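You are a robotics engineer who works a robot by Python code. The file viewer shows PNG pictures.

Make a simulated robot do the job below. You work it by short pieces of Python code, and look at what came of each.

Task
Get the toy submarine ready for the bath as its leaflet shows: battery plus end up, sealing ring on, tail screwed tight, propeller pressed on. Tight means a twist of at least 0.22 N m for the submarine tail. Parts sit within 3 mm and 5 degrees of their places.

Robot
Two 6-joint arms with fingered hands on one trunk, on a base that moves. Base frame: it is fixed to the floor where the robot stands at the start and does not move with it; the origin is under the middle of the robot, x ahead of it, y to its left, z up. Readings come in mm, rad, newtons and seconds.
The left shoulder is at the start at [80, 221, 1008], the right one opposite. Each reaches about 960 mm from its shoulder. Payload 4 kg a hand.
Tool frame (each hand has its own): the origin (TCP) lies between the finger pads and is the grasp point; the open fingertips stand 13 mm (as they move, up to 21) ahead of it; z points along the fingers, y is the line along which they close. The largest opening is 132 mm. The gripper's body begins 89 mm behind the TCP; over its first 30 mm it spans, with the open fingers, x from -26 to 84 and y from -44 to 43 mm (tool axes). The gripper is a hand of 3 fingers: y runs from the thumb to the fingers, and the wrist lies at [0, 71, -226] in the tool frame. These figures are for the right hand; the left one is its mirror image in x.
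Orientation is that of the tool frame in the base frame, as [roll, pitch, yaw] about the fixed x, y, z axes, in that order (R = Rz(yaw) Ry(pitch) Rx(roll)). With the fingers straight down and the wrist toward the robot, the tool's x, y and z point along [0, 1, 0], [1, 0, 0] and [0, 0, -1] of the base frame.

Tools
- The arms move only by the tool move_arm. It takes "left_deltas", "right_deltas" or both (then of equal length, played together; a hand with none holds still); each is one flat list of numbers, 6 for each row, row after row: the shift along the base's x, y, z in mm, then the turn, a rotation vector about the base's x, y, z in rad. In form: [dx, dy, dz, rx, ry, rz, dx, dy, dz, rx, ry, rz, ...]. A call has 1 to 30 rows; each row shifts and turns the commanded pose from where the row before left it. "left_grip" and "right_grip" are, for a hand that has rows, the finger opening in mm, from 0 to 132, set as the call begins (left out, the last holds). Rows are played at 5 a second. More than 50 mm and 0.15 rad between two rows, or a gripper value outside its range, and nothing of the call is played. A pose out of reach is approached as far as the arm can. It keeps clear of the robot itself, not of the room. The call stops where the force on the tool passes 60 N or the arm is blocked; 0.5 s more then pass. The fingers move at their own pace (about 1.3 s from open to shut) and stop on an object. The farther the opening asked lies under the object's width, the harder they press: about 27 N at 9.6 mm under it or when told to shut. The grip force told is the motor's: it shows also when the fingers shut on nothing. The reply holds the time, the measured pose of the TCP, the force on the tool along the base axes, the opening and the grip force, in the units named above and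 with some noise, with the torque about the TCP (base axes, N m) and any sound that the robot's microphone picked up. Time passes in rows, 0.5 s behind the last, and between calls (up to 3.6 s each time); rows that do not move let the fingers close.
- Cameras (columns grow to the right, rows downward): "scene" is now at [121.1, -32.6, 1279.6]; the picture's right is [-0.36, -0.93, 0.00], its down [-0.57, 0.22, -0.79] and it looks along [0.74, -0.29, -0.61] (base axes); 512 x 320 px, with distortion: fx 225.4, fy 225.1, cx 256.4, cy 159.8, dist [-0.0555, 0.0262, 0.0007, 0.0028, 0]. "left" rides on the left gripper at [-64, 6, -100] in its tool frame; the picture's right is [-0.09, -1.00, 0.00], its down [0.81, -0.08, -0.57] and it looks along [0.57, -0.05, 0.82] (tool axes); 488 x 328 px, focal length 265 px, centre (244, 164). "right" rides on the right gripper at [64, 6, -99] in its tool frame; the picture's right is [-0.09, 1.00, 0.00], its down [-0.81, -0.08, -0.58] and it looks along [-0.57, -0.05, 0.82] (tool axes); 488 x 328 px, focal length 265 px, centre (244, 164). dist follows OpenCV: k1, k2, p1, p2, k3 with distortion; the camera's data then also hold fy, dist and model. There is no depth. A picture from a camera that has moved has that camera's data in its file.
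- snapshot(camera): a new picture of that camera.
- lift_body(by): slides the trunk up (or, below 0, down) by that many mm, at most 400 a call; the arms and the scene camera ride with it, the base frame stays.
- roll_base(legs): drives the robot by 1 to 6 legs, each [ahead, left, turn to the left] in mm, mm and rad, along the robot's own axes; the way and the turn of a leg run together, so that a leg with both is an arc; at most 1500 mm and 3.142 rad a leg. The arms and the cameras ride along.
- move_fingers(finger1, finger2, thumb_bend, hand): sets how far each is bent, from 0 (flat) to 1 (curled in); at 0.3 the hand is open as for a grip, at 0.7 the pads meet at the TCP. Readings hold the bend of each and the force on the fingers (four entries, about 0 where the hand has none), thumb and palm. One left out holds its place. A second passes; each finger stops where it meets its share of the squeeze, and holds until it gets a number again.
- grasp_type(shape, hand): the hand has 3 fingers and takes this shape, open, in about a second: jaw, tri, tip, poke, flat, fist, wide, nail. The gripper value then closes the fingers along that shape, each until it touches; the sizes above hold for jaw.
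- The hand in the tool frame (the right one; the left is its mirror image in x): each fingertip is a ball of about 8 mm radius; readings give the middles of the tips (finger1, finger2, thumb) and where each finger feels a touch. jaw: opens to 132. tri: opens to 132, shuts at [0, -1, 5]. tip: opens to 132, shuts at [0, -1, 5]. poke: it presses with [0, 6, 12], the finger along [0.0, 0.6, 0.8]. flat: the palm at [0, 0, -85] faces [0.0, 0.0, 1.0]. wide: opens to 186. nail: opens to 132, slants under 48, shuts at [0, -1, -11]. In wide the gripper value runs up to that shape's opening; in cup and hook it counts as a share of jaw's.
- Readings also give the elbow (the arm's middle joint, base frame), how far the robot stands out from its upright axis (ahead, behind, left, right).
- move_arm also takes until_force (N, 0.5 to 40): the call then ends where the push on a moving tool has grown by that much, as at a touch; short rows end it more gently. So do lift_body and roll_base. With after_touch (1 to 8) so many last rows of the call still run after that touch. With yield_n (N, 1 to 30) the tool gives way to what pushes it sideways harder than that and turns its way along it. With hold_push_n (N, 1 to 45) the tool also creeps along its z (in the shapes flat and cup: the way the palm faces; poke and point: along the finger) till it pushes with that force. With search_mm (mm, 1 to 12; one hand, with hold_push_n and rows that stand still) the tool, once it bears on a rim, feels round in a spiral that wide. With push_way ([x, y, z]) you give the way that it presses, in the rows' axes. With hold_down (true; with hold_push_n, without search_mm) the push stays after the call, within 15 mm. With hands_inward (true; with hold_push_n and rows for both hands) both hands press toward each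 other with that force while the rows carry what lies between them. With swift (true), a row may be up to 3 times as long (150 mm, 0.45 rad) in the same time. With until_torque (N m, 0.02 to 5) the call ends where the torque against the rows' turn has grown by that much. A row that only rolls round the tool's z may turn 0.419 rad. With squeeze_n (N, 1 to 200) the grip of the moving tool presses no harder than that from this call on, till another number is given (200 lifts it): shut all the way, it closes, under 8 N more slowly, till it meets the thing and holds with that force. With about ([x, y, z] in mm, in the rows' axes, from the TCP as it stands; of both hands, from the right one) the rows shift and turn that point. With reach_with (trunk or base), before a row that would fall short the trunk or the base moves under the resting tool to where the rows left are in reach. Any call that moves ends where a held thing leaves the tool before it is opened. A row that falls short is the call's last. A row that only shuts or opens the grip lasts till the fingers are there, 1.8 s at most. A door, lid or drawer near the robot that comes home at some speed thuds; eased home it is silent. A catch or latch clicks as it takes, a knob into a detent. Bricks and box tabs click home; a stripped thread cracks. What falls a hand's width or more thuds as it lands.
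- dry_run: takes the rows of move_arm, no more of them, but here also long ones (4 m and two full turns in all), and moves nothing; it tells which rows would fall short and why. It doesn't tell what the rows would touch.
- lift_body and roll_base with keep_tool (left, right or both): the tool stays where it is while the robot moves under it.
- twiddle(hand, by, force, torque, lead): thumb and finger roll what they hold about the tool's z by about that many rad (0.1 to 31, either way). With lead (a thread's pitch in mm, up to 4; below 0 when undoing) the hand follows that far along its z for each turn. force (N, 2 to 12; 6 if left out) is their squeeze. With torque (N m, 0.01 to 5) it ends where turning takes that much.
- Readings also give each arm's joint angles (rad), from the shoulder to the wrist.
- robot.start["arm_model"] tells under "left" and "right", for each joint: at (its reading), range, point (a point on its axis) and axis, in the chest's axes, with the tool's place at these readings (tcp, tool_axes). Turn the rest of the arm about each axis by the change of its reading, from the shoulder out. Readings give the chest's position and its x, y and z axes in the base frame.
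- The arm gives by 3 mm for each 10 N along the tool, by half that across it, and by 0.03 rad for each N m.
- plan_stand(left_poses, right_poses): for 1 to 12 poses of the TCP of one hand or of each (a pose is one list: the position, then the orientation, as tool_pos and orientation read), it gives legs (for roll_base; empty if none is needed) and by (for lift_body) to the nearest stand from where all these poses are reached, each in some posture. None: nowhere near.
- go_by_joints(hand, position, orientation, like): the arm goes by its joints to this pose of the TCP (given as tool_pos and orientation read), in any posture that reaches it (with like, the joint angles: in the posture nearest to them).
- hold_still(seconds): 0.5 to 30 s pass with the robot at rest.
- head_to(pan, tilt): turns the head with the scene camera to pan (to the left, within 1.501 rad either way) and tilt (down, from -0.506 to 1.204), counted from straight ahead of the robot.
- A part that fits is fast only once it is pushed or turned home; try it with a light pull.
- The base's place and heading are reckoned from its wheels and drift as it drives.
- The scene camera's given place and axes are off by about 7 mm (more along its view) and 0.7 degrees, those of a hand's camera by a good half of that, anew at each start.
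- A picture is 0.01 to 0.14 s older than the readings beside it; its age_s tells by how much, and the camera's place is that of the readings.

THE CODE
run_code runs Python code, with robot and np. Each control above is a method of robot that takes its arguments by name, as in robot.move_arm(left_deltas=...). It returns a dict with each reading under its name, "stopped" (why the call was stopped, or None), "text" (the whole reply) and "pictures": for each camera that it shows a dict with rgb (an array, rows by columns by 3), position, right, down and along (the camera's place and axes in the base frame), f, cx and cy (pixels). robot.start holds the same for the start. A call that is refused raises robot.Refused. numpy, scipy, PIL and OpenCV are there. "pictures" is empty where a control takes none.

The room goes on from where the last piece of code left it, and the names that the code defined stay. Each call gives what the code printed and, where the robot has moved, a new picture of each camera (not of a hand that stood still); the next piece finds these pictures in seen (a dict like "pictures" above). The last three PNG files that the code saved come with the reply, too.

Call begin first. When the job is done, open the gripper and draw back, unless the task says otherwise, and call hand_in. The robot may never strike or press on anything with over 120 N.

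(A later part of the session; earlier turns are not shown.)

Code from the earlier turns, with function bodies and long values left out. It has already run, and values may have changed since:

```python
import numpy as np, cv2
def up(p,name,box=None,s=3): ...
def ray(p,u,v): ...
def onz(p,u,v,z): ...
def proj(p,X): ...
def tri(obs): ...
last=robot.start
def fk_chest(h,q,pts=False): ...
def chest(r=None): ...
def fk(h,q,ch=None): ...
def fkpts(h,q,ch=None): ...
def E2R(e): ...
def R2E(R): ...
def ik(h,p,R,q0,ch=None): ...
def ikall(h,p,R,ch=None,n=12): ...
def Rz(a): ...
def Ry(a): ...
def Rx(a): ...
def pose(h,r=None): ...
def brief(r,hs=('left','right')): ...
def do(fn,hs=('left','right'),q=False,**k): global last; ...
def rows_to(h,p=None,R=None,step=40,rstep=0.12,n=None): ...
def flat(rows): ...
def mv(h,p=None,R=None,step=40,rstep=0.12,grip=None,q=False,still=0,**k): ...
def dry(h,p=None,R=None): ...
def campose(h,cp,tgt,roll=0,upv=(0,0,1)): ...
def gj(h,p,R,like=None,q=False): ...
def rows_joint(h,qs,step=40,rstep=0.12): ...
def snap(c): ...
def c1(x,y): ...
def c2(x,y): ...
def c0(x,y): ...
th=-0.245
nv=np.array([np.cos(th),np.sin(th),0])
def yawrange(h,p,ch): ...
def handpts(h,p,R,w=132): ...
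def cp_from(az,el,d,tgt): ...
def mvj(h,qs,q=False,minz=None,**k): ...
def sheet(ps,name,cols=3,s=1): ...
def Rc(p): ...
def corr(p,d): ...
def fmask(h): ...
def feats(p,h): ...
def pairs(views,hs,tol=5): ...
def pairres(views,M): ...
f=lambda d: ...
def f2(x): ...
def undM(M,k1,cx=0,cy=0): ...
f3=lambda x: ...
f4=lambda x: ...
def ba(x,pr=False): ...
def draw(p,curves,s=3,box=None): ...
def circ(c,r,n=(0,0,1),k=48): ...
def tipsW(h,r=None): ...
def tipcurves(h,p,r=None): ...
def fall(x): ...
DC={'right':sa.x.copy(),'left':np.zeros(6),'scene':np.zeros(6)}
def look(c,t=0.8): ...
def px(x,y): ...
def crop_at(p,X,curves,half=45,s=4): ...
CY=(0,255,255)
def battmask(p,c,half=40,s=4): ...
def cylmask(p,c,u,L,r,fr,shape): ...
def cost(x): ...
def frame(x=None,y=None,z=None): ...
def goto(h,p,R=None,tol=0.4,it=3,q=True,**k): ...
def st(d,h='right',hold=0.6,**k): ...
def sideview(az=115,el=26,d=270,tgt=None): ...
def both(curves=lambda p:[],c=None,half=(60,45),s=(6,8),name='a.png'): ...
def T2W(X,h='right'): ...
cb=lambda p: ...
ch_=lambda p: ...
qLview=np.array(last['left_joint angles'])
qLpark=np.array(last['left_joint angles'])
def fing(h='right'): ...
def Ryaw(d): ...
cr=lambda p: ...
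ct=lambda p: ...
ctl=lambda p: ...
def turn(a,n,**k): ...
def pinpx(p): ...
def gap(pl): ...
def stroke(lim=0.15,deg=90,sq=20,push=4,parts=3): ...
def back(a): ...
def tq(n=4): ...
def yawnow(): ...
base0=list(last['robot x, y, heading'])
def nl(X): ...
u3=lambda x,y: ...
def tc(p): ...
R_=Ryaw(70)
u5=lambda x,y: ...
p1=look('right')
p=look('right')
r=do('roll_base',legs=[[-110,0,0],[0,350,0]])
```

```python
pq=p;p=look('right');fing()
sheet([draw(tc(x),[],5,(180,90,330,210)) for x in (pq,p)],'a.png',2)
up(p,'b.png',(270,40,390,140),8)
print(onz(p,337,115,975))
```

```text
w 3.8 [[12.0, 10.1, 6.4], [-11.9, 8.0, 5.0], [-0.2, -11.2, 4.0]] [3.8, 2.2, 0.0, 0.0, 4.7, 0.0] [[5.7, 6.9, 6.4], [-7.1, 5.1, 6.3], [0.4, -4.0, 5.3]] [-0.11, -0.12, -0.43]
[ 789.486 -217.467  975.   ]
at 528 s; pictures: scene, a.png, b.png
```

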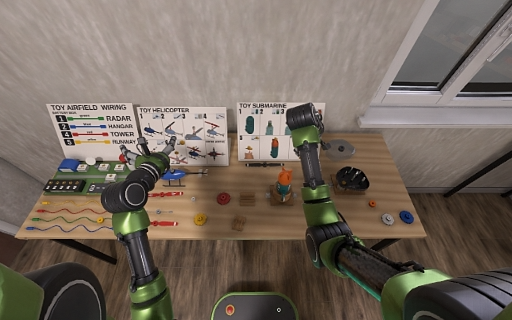

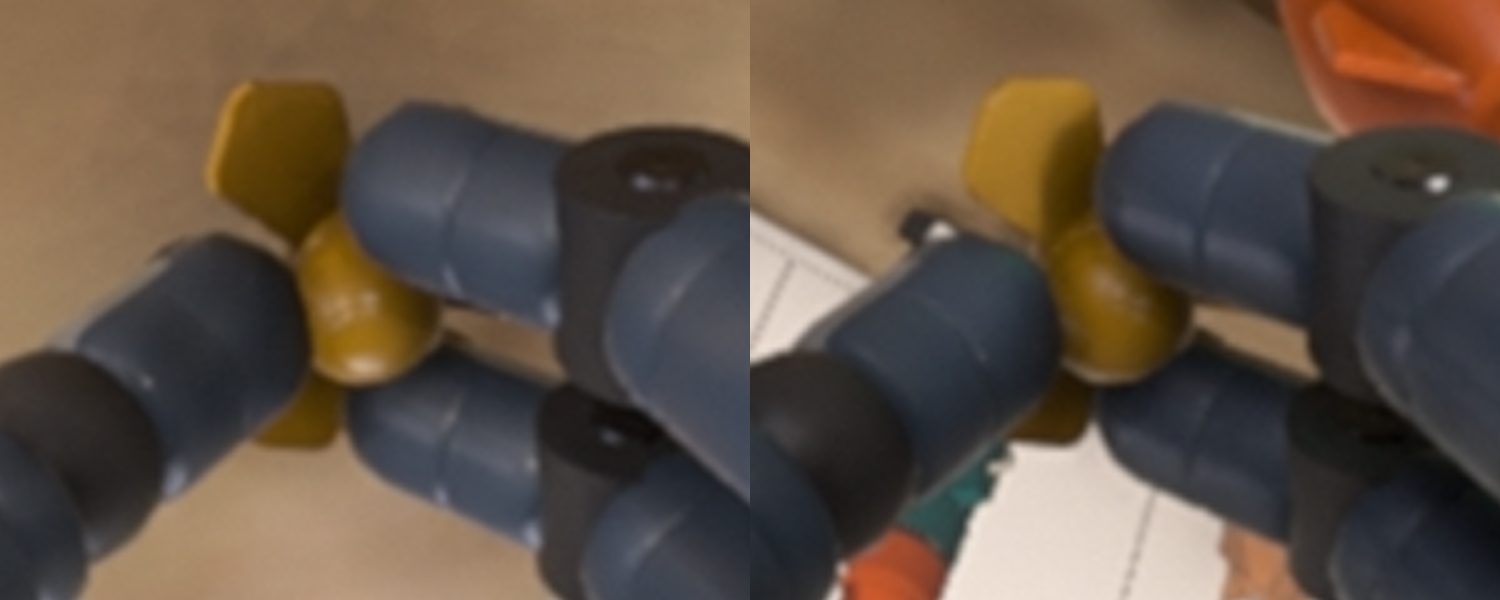

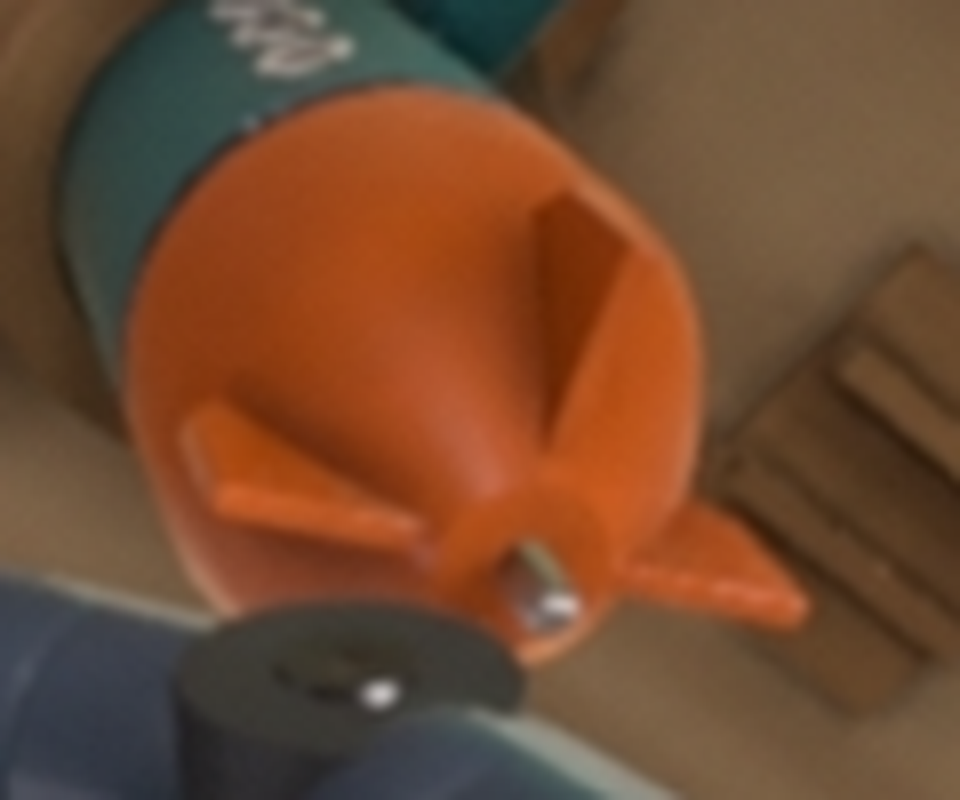

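```python
Pin=onz(p,338.5,115.9,975);print(Pin)
Rq=Ryaw(113);HT=np.array([0.0,2.8,19.3])
r=mv('right',Pin-Rq@HT+[0,0,35],Rq,step=15,rstep=0.06,still=1)
cpL=Pin+175*np.array([np.cos(th+np.radians(118)),np.sin(th+np.radians(118)),0])+[0,0,14]
pL2,RL2=campose('left',cpL,Pin+[0,0,14-175*np.tan(np.radians(24))])
q2,e=ik('left',pL2,RL2,qLview);print(pL2,q2,e,handpts('left',pL2,RL2).round().tolist(),fkpts('left',q2).round().tolist())
pL3=pL2-RL2[:,2]*90+[0,0,40];q3,e=ik('left',pL3,RL2,q2);print(pL3,q3,e)
qa=np.array(last['left_joint angles']);RP=handpts('right',*pose('right'),10)
for a,b in((qa,qLpark),(qLpark,q3)):
  for t in np.linspace(0,1,5):
    p_,R_=fk('left',a+(b-a)*t);hp=handpts('left',p_,R_);print(p_,hp[:,2].min().round(),(hp@nv).max().round(),np.linalg.norm(hp[:,:2]-Pin[:2],axis=1).min().round())
```

```text
[ 789.697 -216.107  975.   ]
t 529.6 stopped: None
  right p [790.3, -220.5, 1029.0] o [-3.138, 0.002, -2.985] F [-0.5, -0.7, 0.4] T [0.0, 0.0, 0.01] w 3.8 g 5.8 q [-0.312, 0.419, 0.0, 1.6, -0.735, -1.857, -1.923]
[ 773.535 -153.49   946.851] [-0.13   0.466  0.     0.436  1.587 -1.695 -0.858] 4.061731328600135e-13 [[857.0, -147.0, 945.0], [854.0, -143.0, 969.0], [697.0, -187.0, 942.0], [844.0, -89.0, 917.0], [837.0, -80.0, 972.0], [681.0, -128.0, 930.0], [745.0, -48.0, 1011.0], [737.0, -14.0, 1004.0], [750.0, -46.0, 885.0], [788.0, 80.0, 910.0]] [[370.0, 239.0, 1573.0], [370.0, 239.0, 1469.0], [417.0, 221.0, 1369.0], [559.0, 167.0, 1151.0], [617.0, 145.0, 1054.0], [788.0, 80.0, 910.0], [757.0, 17.0, 916.0]]
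[752.132 -67.808 969.515] [ 0.051  0.188  0.     0.957  1.542 -1.852 -0.612] 2.3694430183989526e-13
[ 853.252  235.568 1182.858] 1169.0 817.0 360.0
[ 866.431  229.403 1141.407] 1122.0 820.0 359.0
[ 873.858  222.227 1109.392] 1089.0 816.0 359.0
[ 876.085  215.996 1089.058] 1070.0 816.0 359.0
[ 873.631  213.637 1081.692] 1066.0 824.0 356.0
[ 873.631  213.637 1081.692] 1066.0 824.0 356.0
[ 870.019  129.142 1034.856] 1020.0 860.0 277.0
[ 844.561   49.961 1000.677] 974.0 869.0 207.0
[802.923 -16.999 979.329] 936.0 856.0 163.0
[752.132 -67.808 969.515] 907.0 826.0 162.0
at 530 s; pictures: scene, right
```

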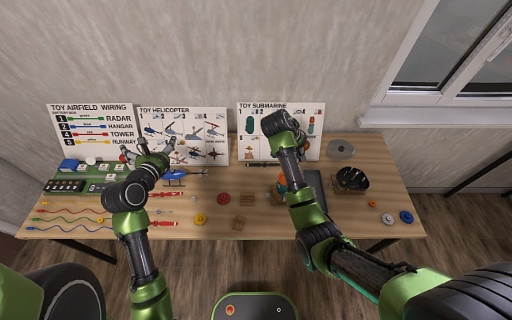

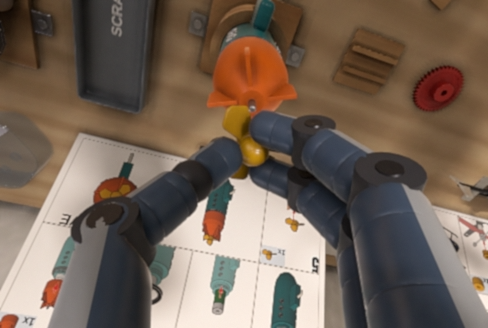

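```python
r=mvj('left',[qLpark,q3],minz=890,q=True)
r=mv('left',pL2,RL2,step=12,until_force=4,still=1)
def pv(name='a.png'):
    do('hold_still',q=True,seconds=0.6)
    pr=corr(snap('right'),DC['right']);pl=corr(snap('left'),DC['left']);pr['r']=pl['r']=last
    a=draw(tc(pr),[(np.array([[HT[0],HT[1],z] for z in (0,80)]),CY)],8,(205,85,295,175))
    b=draw(pl,[],8,(200,0,290,90));sheet([a,b],name,2);return pr,pl
pr,pl=pv();fing()
```

```text
t 538.3 stopped: None
  left p [775.2, -151.5, 944.4] o [0.449, 1.357, -0.871] F [-0.8, -0.3, 0.1] T [0.02, 0.0, 0.01] w 132.0 g 0.0 q [-0.126, 0.463, 0.0, 0.442, 1.58, -1.698, -0.86]
  w 3.9 [[12.1, 9.9, 5.5], [-12.7, 6.3, 3.4], [-0.8, -10.4, 3.7]] [5.1, 3.9, 0.1, 0.1, 7.3, 0.0] [[6.4, 7.4, 6.4], [-7.2, 5.2, 6.0], [0.1, -3.4, 5.0]] [0.53, 0.26, -0.03]
at 539 s; pictures: scene, left, a.png
```

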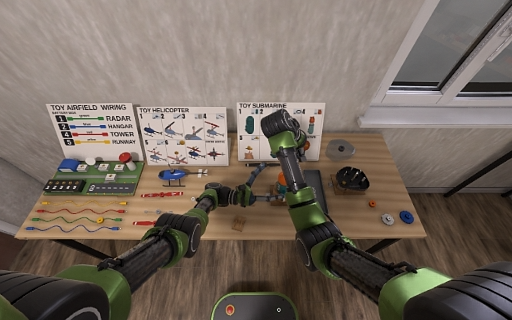

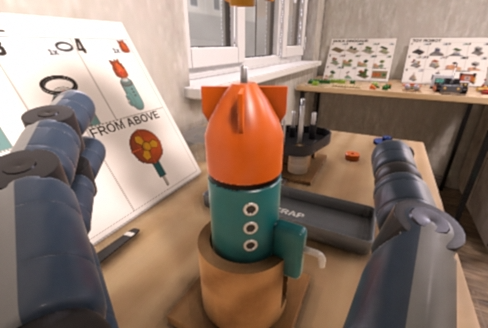

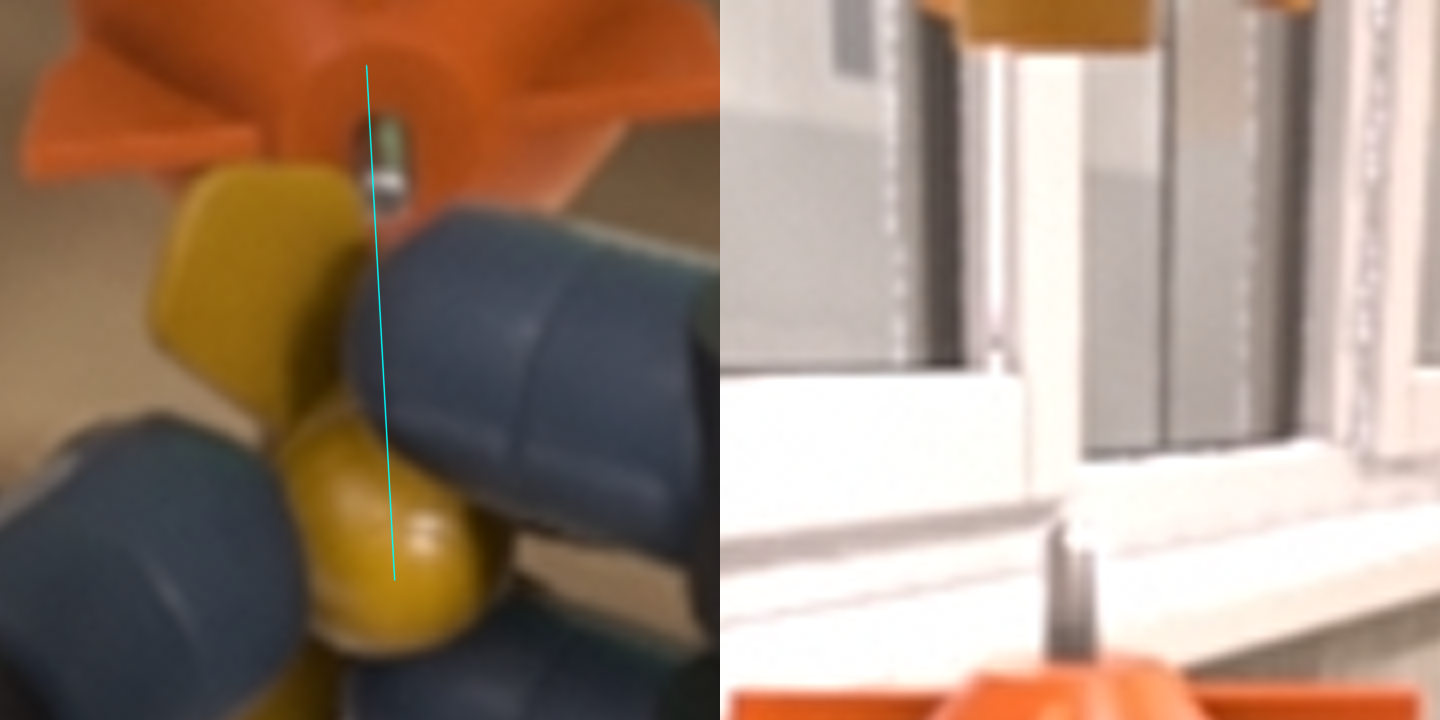

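```python
camR=np.array(pl['right'])*[1,1,0]
d=Rq[:,1]*0.55+camR*0.8+[0,0,-14]
r=do('move_arm',('right',),True,right_deltas=flat([np.r_[d/4,0,0,0]]*4+[[0]*6]),until_force=2)
pr,pl=pv('b.png')
r=do('move_arm',('right',),True,right_deltas=flat([[0,0,-3,0,0,0]]*5+[[0]*6]),until_force=2)
def pv(name='a.png'):
    do('hold_still',q=True,seconds=0.6)
    pr=corr(snap('right'),DC['right']);pl=corr(snap('left'),DC['left']);pr['r']=pl['r']=last
    a=draw(tc(pr),[(np.array([[HT[0],HT[1],z] for z in (0,80)]),CY)],8,(205,85,295,175))
    b=draw(pl,[],8,(200,10,290,100));sheet([a,b],name,2);return pr,pl
pr,pl=pv();fing();brief(last,('right',))
```

```text
w 3.9 [[12.1, 9.9, 5.5], [-12.7, 6.3, 3.4], [-0.8, -10.4, 3.7]] [5.1, 4.3, 0.1, 0.0, 7.1, 0.1] [[6.7, 7.4, 5.9], [-7.3, 4.5, 5.4], [-0.5, -2.9, 4.3]] [0.21, 0.04, -0.21]
t 542.7 stopped: None
  right p [789.5, -220.6, 999.9] o [-3.14, 0.0, -2.985] F [-0.5, -0.1, 0.4] T [0.01, -0.01, 0.04] w 3.9 g 8.4 q [-0.314, 0.389, 0.0, 1.555, -0.721, -1.803, -1.873]
at 543 s; pictures: scene, right, b.png, a.png
```

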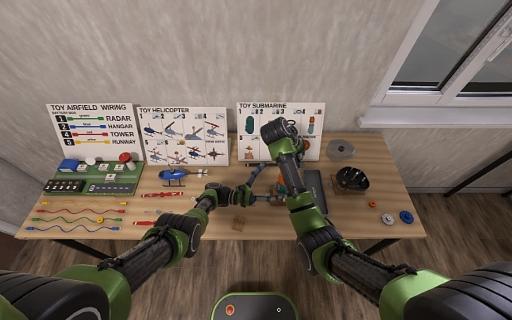

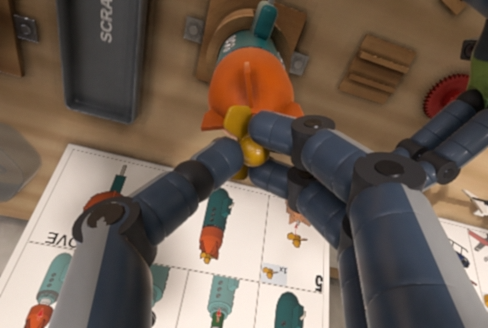

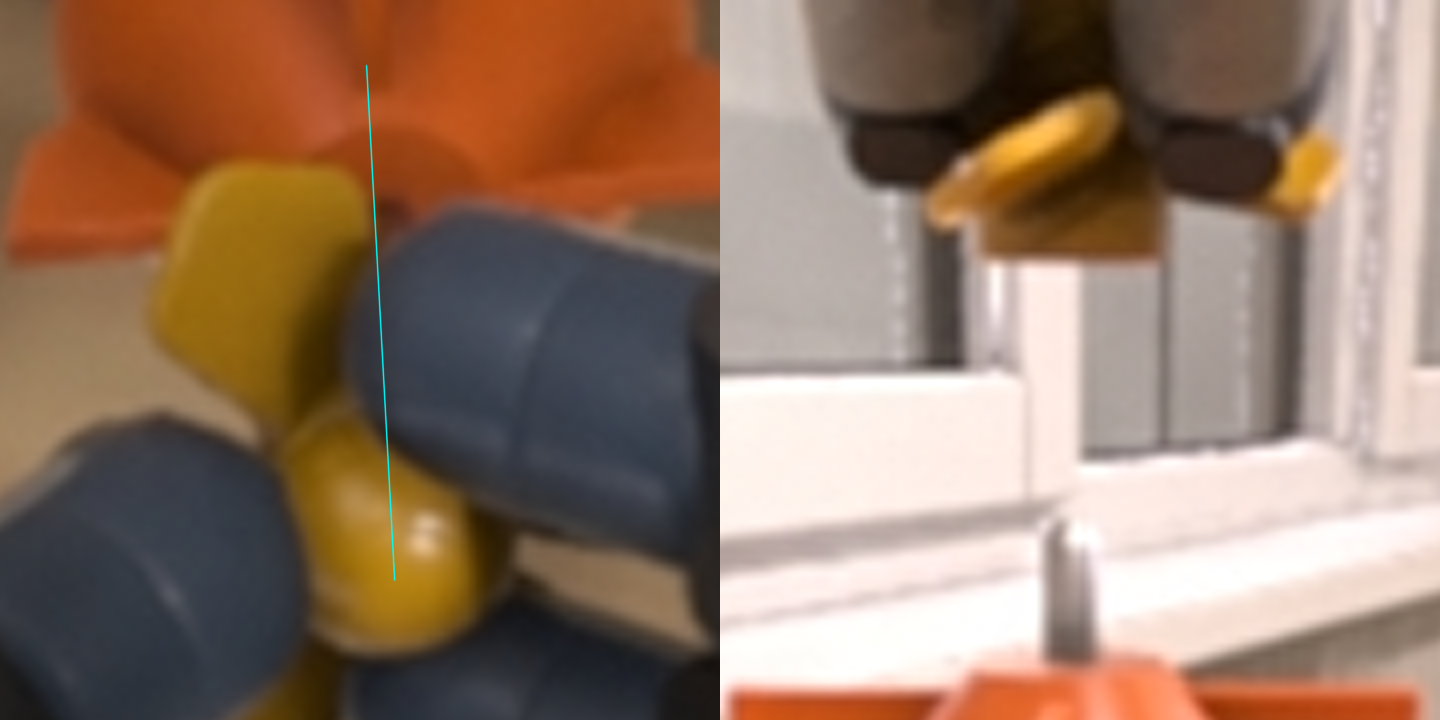

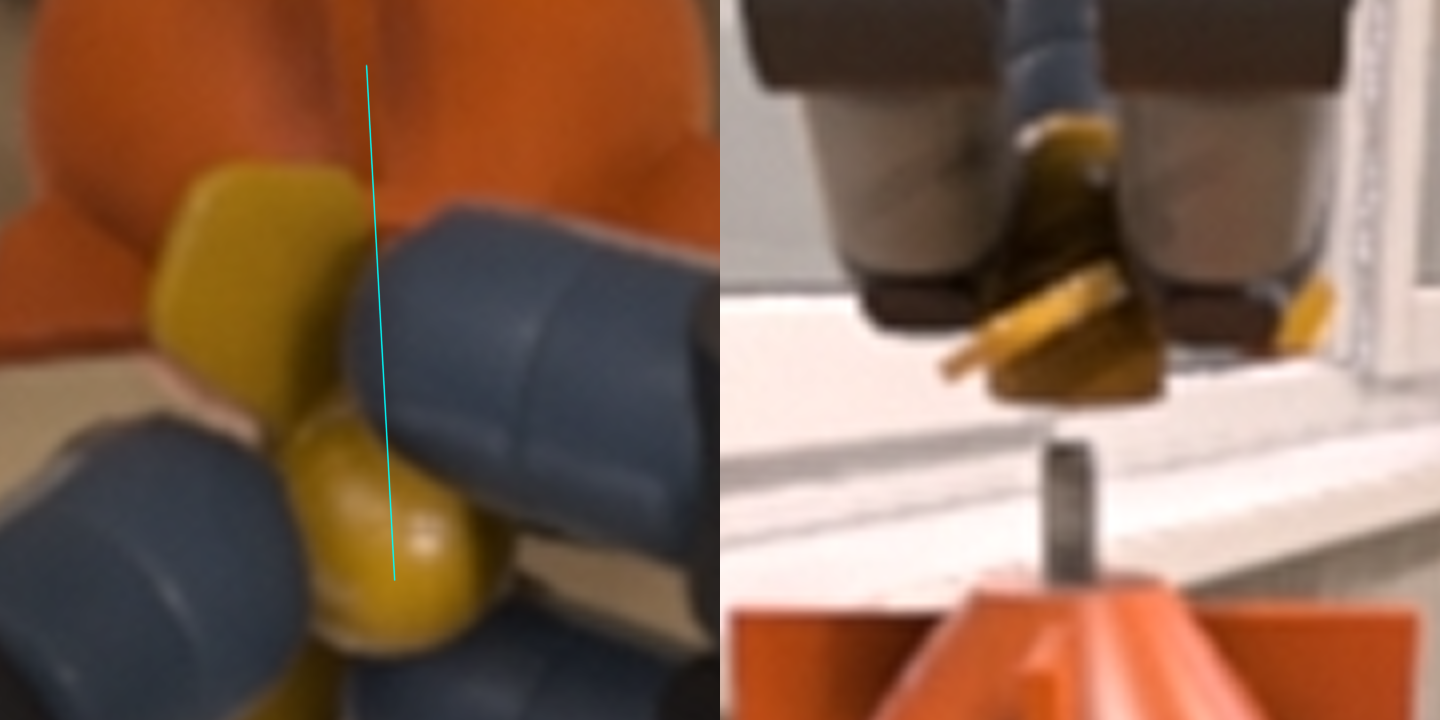

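```python
d=-camR*0.5
r=do('move_arm',('right',),right_deltas=flat([np.r_[d+[0,0,-0.5],0,0,0]]+[[0,0,-0.5,0,0,0]]*24),until_force=2.5)
pr,pl=pv();fing();brief(last,('right',))
```

```text
t 547.9 stopped: None
  right p [790.2, -220.6, 989.1] o [-3.14, 0.002, -2.985] F [0.8, 0.3, -0.6] T [-0.04, -0.01, 0.03] w 3.9 g 7.8 q [-0.314, 0.386, 0.0, 1.529, -0.716, -1.778, -1.852]
  w 3.9 [[12.1, 9.9, 5.5], [-12.2, 6.7, 4.9], [-0.8, -10.4, 3.7]] [5.1, 4.2, 0.0, 0.1, 7.1, 0.0] [[6.2, 7.8, 5.8], [-6.8, 5.5, 6.1], [0.1, -3.3, 4.5]] [-0.17, -0.17, 0.38]
t 548.5 stopped: None
  right p [790.1, -220.6, 989.0] o [-3.14, 0.002, -2.985] F [0.5, 0.4, -0.1] T [0.01, -0.02, 0.0] w 3.9 g 7.3 q [-0.314, 0.386, 0.0, 1.529, -0.716, -1.778, -1.852]
at 549 s; pictures: scene, right, a.png
```

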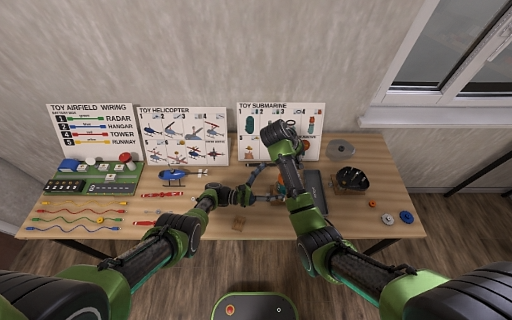

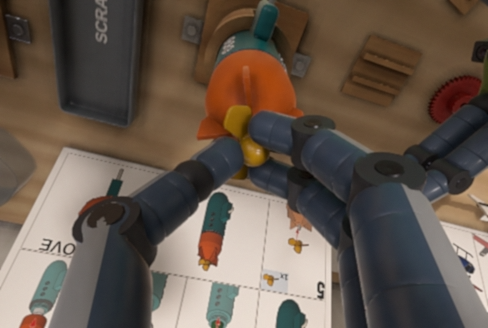

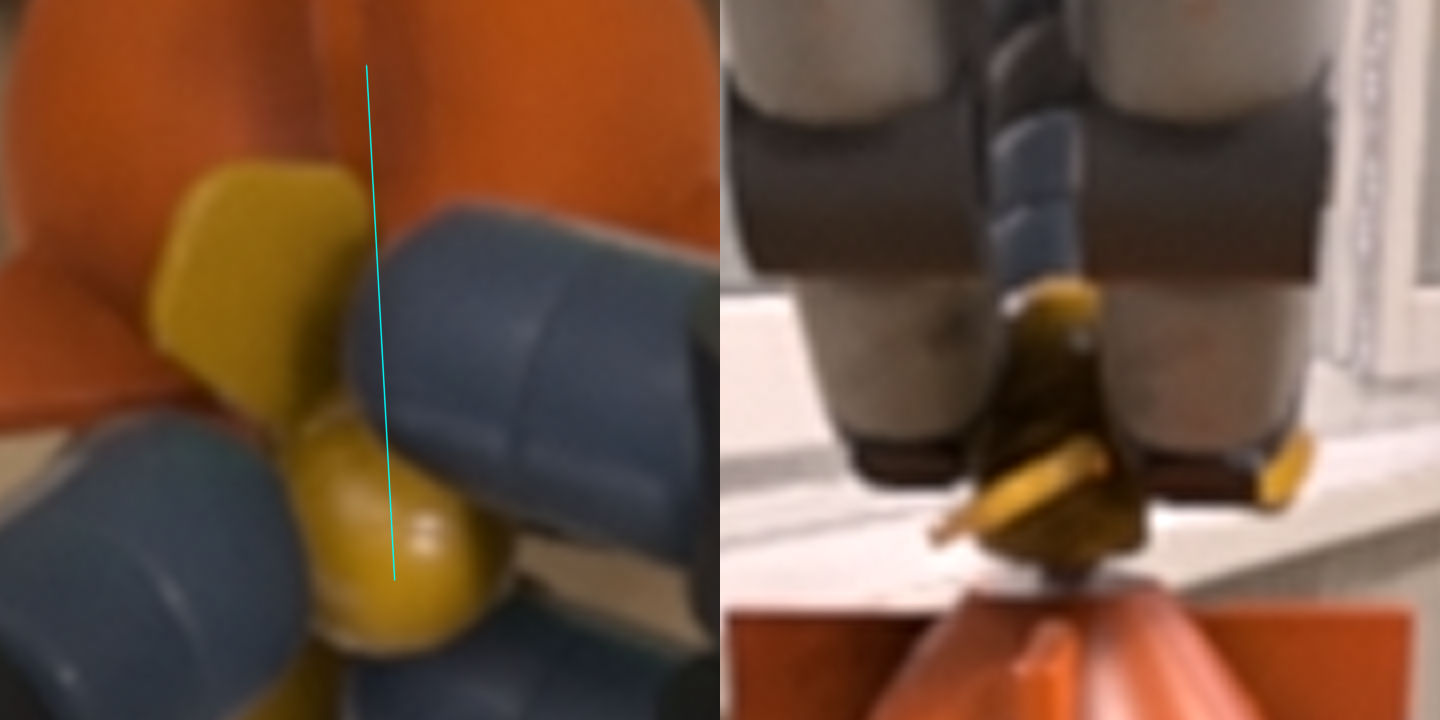

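```python
for i in range(12):
    r=do('move_arm',('right',),True,right_deltas=[0,0,-0.35,0,0,0]*2+[0]*12)
    print(i,r['right_tool_pos'],r['right_mean force'],r['right_width'],r['right_finger forces'],[l for l in r['text'].split('\n') if l.split(':')[0] not in r])
    if r['right_mean force'][2]>7 or r['stopped']: break
pr,pl=pv();fing()
```

```text
0 [790.2, -219.4, 986.3] [0.17, -0.48, 0.33] 3.9 [5.1, 4.3, 0.0, 0.1, 7.2, 0.0] []
1 [789.7, -219.5, 986.8] [0.5, -0.14, 0.43] 3.9 [5.0, 4.2, 0.0, 0.0, 7.2, 0.1] []
2 [789.7, -219.4, 986.4] [0.02, 0.32, 1.24] 3.9 [5.1, 4.2, 0.1, 0.0, 7.4, 0.0] []
3 [789.9, -219.2, 985.3] [0.09, 0.23, 1.37] 3.9 [5.4, 4.3, 0.0, 0.0, 7.7, 0.1] []
4 [790.0, -219.2, 985.3] [-0.36, -0.32, 1.5] 3.9 [5.3, 4.5, 0.1, 0.1, 7.5, 0.0] []
5 [790.9, -219.0, 985.7] [0.31, 0.3, 4.5] 3.9 [6.3, 5.5, 0.0, 0.0, 8.1, 0.0] []
6 [791.1, -218.5, 985.6] [-0.06, 0.08, 6.19] 4.0 [6.6, 5.7, 0.0, 0.0, 8.6, 0.0] []
7 [791.2, -219.2, 985.6] [-0.52, -0.29, 6.36] 4.0 [6.7, 5.8, 0.0, 0.1, 8.6, 0.0] []
8 [791.3, -219.2, 985.6] [-0.4, 0.42, 6.2] 4.0 [6.9, 5.8, 0.1, 0.0, 8.6, 0.1] []
9 [791.4, -218.6, 985.4] [-0.5, 0.05, 8.32] 4.1 [7.2, 6.6, 0.0, 0.0, 9.2, 0.1] []
  w 4.1 [[12.2, 9.0, 4.5], [-11.6, 6.6, 4.3], [-0.8, -10.4, 3.7]] [7.3, 6.5, 0.0, 0.0, 9.3, 0.0] [[6.1, 7.2, 5.9], [-7.1, 4.2, 9.0], [0.2, -3.8, 3.8]] [-0.09, -0.03, 8.45]
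at 558 s; pictures: scene, a.png
```

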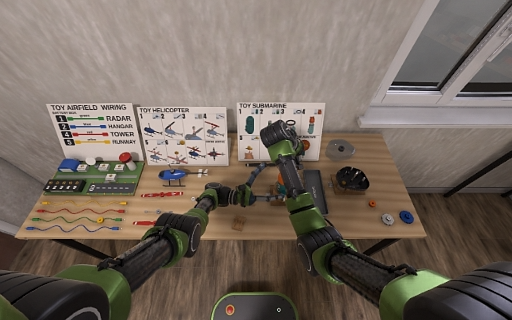

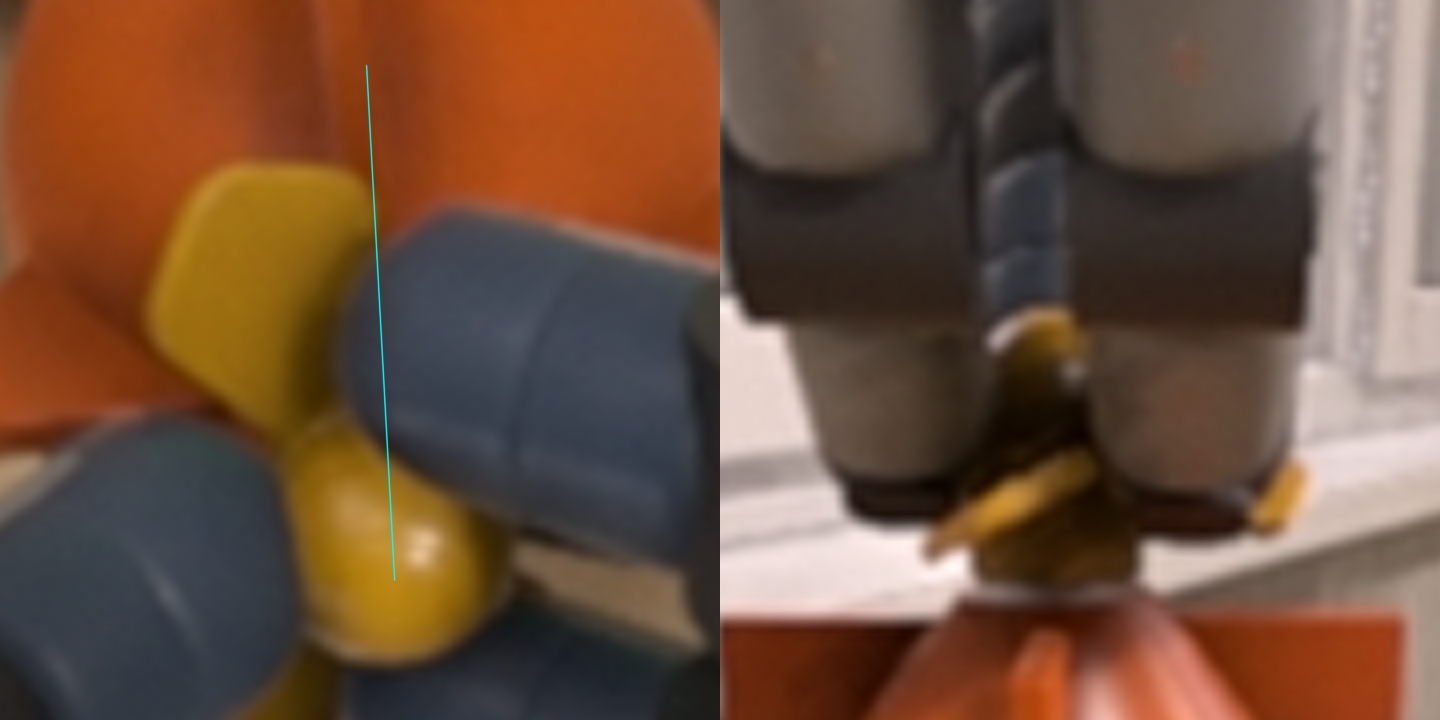

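```python
plA=pl
for i in range(12):
    r=do('move_arm',('right',),True,right_deltas=[0,0,-0.35,0,0,0]*2+[0]*12)
    print(i,r['right_tool_pos'],r['right_mean force'],r['right_width'],r['right_finger forces'],r.get('right_touch'),[l for l in r['text'].split('\n') if l.split(':')[0] not in r],[k for k in r if 'sound' in k or 'hear' in k])
    if r['right_mean force'][2]>17 or r['stopped']: break
pr,pl=pv();fing()
```

```text
0 [791.1, -219.4, 986.3] [-0.25, 0.09, 10.42] 4.3 [7.7, 6.9, 0.1, 0.0, 9.8, 0.0] [[5.9, 6.9, 5.7], [-7.0, 4.9, 8.6], [0.2, -4.7, 3.3]] [] []
1 [790.9, -218.9, 986.3] [0.01, 0.12, 10.34] 4.3 [7.8, 7.1, 0.1, 0.0, 9.9, 0.1] [[6.0, 6.9, 6.3], [-6.9, 4.8, 8.9], [0.8, -4.6, 4.1]] [] []
2 [789.1, -220.4, 985.7] [0.41, -0.21, 11.79] 4.3 [8.1, 7.5, 0.0, 0.0, 10.4, 0.1] [[6.5, 7.2, 6.5], [-6.8, 4.7, 9.4], [0.1, -4.1, 3.7]] [] []
3 [789.2, -220.5, 985.7] [-0.2, 0.16, 11.72] 4.4 [8.1, 7.5, 0.0, 0.0, 10.4, 0.0] [[5.8, 7.2, 6.6], [-7.5, 5.7, 9.0], [0.0, -4.0, 4.3]] [] []
4 [789.1, -220.0, 985.5] [0.09, -0.36, 13.47] 4.3 [8.5, 7.8, 0.0, 0.0, 11.1, 0.0] [[7.2, 6.9, 6.6], [-7.0, 5.5, 8.9], [0.2, -3.4, 4.1]] [] []
5 [789.2, -219.9, 985.5] [0.0, -0.22, 14.2] 4.3 [8.5, 7.9, 0.0, 0.0, 10.9, 0.0] [[7.7, 7.2, 5.5], [-7.3, 5.5, 9.0], [0.2, -4.0, 4.9]] [] []
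6 [791.3, -219.2, 984.0] [0.11, -0.03, 14.34] 4.3 [8.6, 7.8, 0.0, 0.0, 11.0, 0.0] [[7.0, 6.6, 5.8], [-7.2, 5.1, 9.0], [0.6, -4.0, 3.9]] [] []
7 [791.3, -218.8, 983.7] [-0.23, -0.54, 16.21] 4.4 [9.0, 8.4, 0.0, 0.0, 11.5, 0.0] [[7.3, 6.7, 5.4], [-6.9, 4.8, 9.0], [-0.2, -4.4, 4.2]] [] []
8 [791.4, -219.2, 983.6] [-0.13, -0.48, 16.79] 4.8 [9.3, 8.7, 0.0, 0.1, 11.5, 0.0] [[6.7, 7.5, 6.4], [-7.5, 4.9, 8.4], [0.2, -3.4, 3.7]] [] []
9 [790.2, -219.8, 983.8] [-0.14, -0.29, 18.4] 4.7 [9.8, 9.1, 0.0, 0.0, 12.2, 0.0] [[6.8, 7.4, 6.0], [-7.3, 4.8, 8.7], [0.0, -4.4, 3.7]] [] []
  w 4.7 [[12.2, 9.0, 4.5], [-11.6, 6.6, 4.3], [-0.8, -10.4, 3.7]] [9.8, 9.1, 0.1, 0.1, 12.1, 0.0] [[6.4, 6.9, 5.7], [-7.1, 4.7, 9.7], [-0.7, -4.5, 4.1]] [0.06, -0.04, 17.66]
at 568 s; pictures: scene, a.png
```

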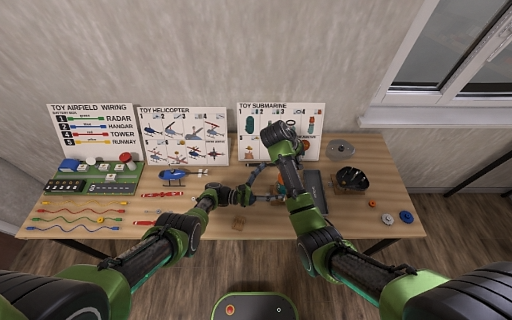

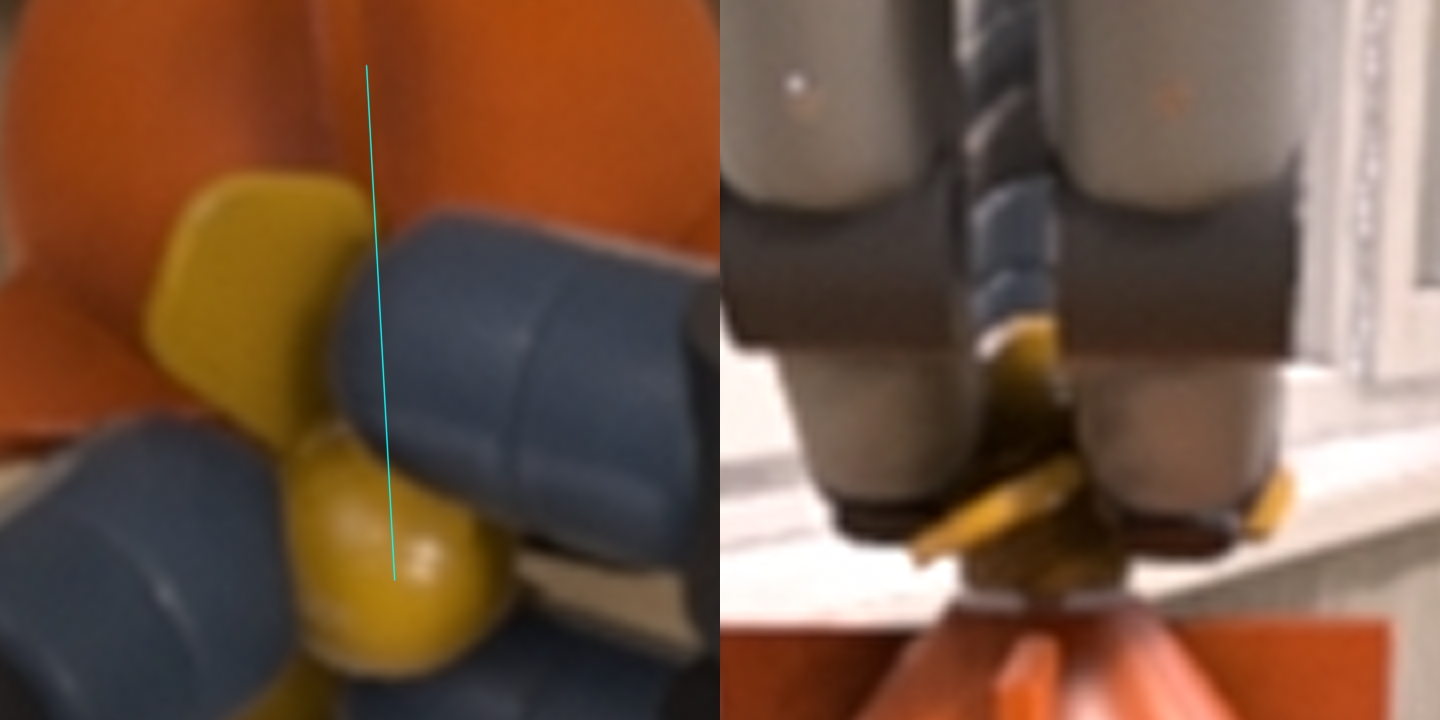

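```python
plB=pl
for i in range(16):
    r=do('move_arm',('right',),True,right_deltas=[0,0,0.75,0,0,0]*2+[0]*12)
    print(i,r['right_tool_pos'],r['right_mean force'],r['right_width'],r['right_finger forces'],[l for l in r['text'].split('\n') if l.split(':')[0] not in r])
    if r['right_mean force'][2]<-1.0 or r['right_tool_pos'][2]>989.0 or r['stopped']: break
pr,pl=pv();fing()
sheet([draw(x,[],4,(180,20,310,260)) for x in (plA,plB,pl)],'b.png',3)
```

```text
0 [790.1, -220.0, 983.9] [0.1, 0.11, 16.5] 4.7 [9.8, 9.1, 0.0, 0.0, 11.6, 0.0] []
1 [789.8, -219.6, 984.1] [0.31, -0.48, 12.86] 4.8 [9.5, 8.4, 0.0, 0.0, 10.6, 0.1] []
2 [790.6, -219.2, 984.5] [-0.3, -0.54, 10.6] 4.8 [9.1, 8.1, 0.1, 0.0, 9.8, 0.0] []
3 [791.1, -219.5, 984.9] [-0.19, 0.23, 7.27] 4.7 [8.2, 7.3, 0.0, 0.0, 8.6, 0.0] []
4 [789.8, -220.3, 985.9] [-0.09, -0.23, 4.45] 4.3 [7.7, 7.1, 0.0, 0.0, 7.9, 0.0] []
5 [790.3, -220.0, 986.2] [0.14, 0.27, 2.72] 4.2 [7.2, 6.6, 0.0, 0.0, 7.6, 0.1] []
6 [790.6, -219.7, 986.2] [0.28, -0.06, -1.46] 3.9 [6.2, 5.9, 0.0, 0.0, 6.3, 0.0] []
  w 3.7 [[12.2, 9.0, 4.5], [-11.3, 7.5, 4.5], [-0.8, -10.4, 3.7]] [6.2, 5.9, 0.0, 0.1, 6.2, 0.1] [[6.4, 8.1, 6.6], [-6.6, 5.8, 8.5], [-0.4, -3.0, 4.0]] [0.05, 0.32, -2.36]
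at 575 s; pictures: scene, a.png, b.png
```

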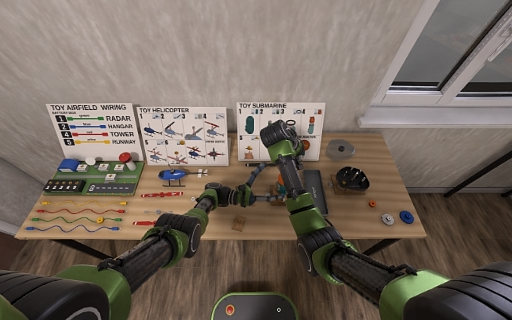

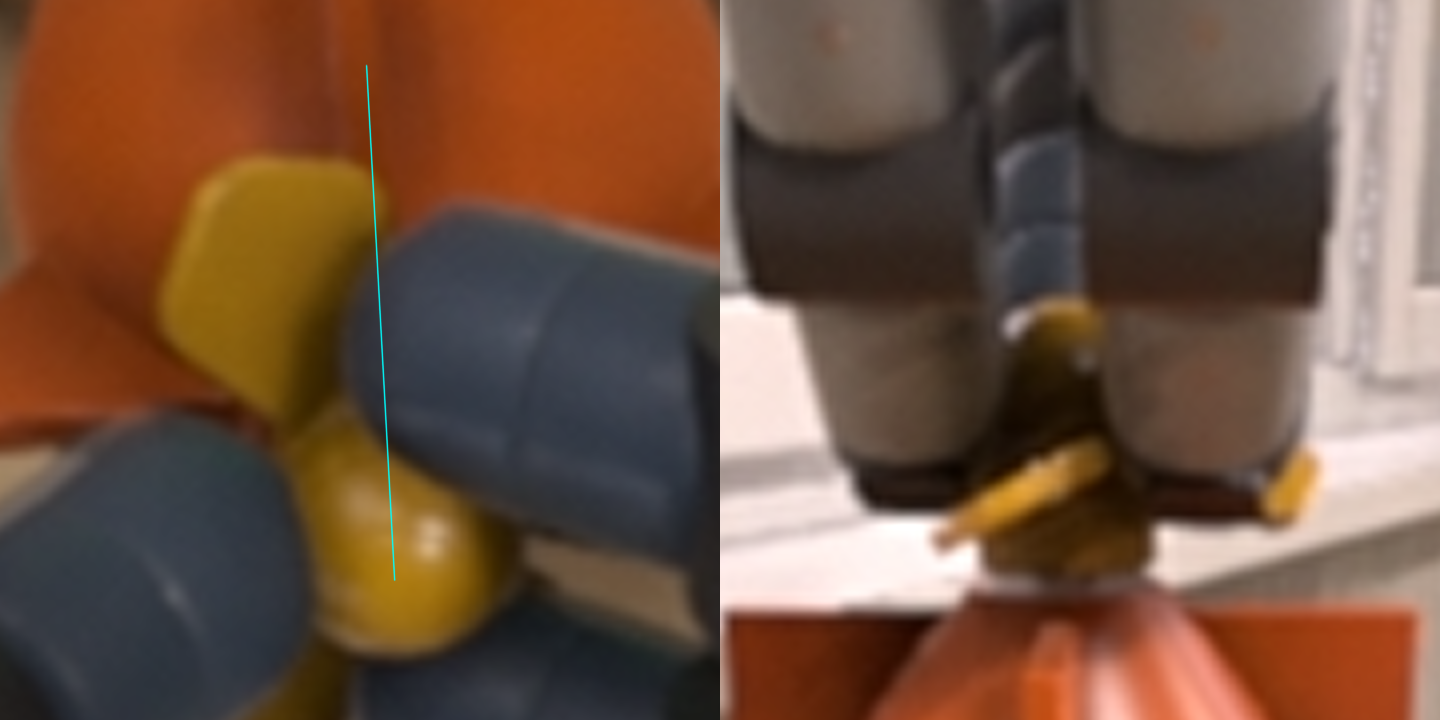

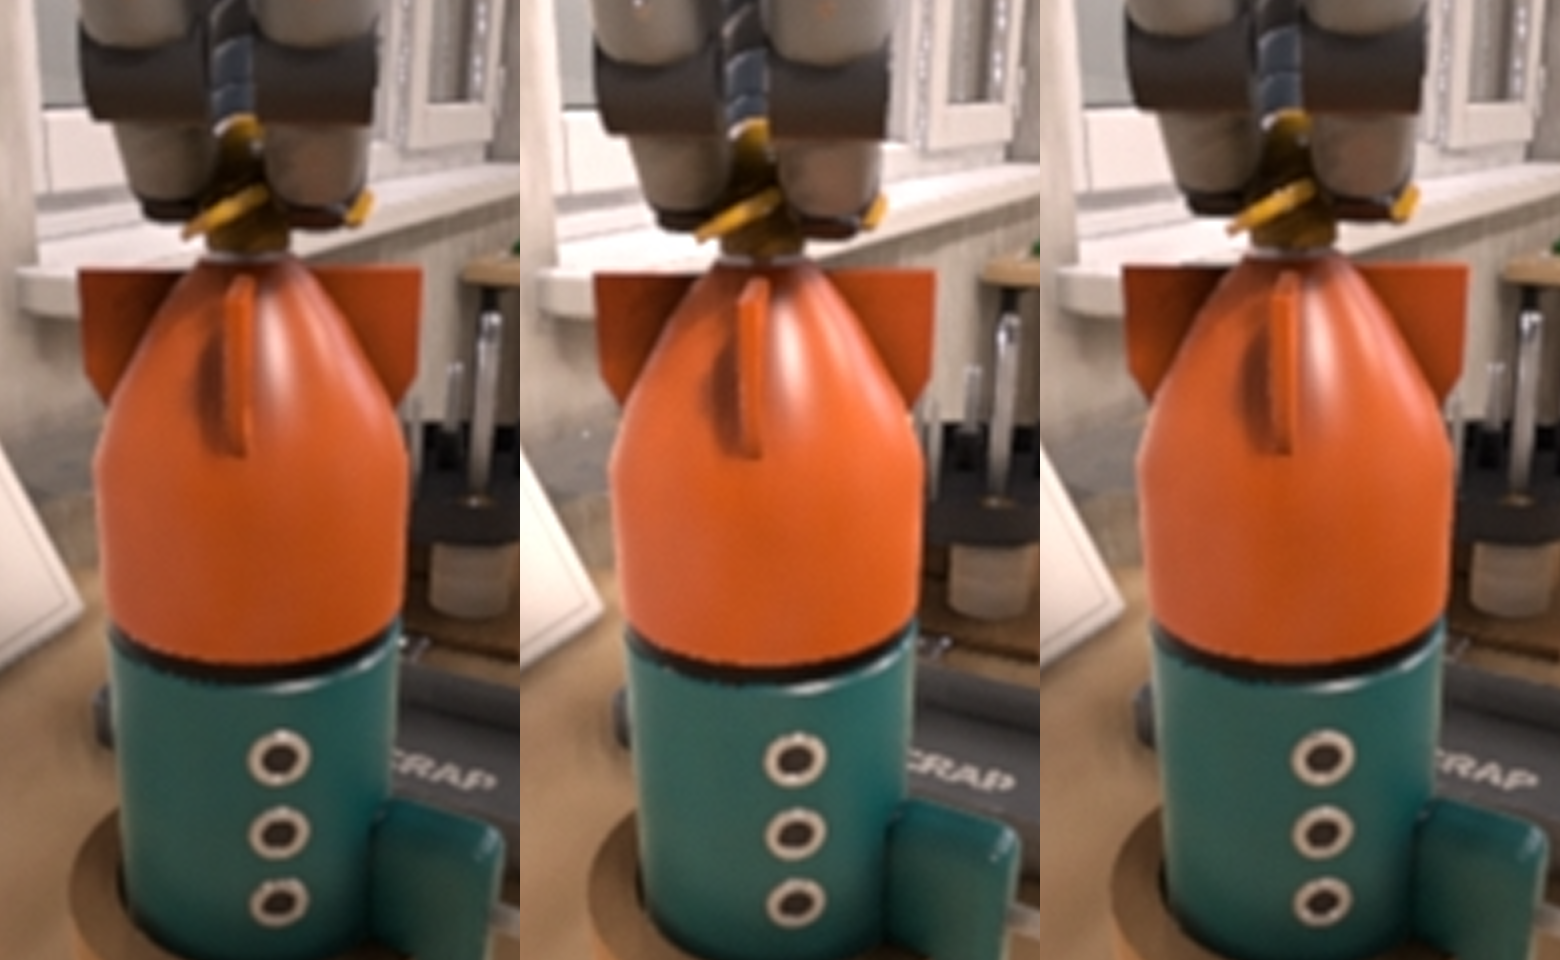

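```python
plC=pl
for i in range(3):
    r=do('move_arm',('right',),True,right_deltas=[0,0,0.5,0,0,0]*2+[0]*18)
    print(i,r['right_tool_pos'],r['right_mean force'],r['right_width'],r['right_finger forces'],[l for l in r['text'].split('\n') if l.split(':')[0] not in r])
    if r['right_mean force'][2]<-3.8 or r['stopped']: break
pr,pl=pv();fing()
sheet([draw(x,[],4,(180,20,310,260)) for x in (plC,pl)],'b.png',2)
```

```text
0 [790.7, -219.8, 986.2] [0.35, 0.05, -2.38] 3.7 [6.2, 5.9, 0.0, 0.0, 6.1, 0.0] []
1 [789.5, -219.4, 987.6] [-0.14, 0.28, -2.73] 3.6 [6.1, 5.9, 0.0, 0.0, 6.1, 0.0] []
2 [789.6, -221.3, 988.7] [0.27, 0.43, -3.04] 3.6 [5.9, 6.0, 0.0, 0.0, 6.0, 0.0] []
  w 3.6 [[11.8, 10.7, 5.1], [-11.3, 7.5, 4.5], [-0.8, -10.4, 3.7]] [6.0, 5.9, 0.0, 0.0, 5.9, 0.0] [[5.9, 8.2, 6.3], [-6.8, 5.8, 8.6], [0.2, -2.6, 4.1]] [0.48, 0.08, -3.42]
at 579 s; pictures: scene, a.png, b.png
```

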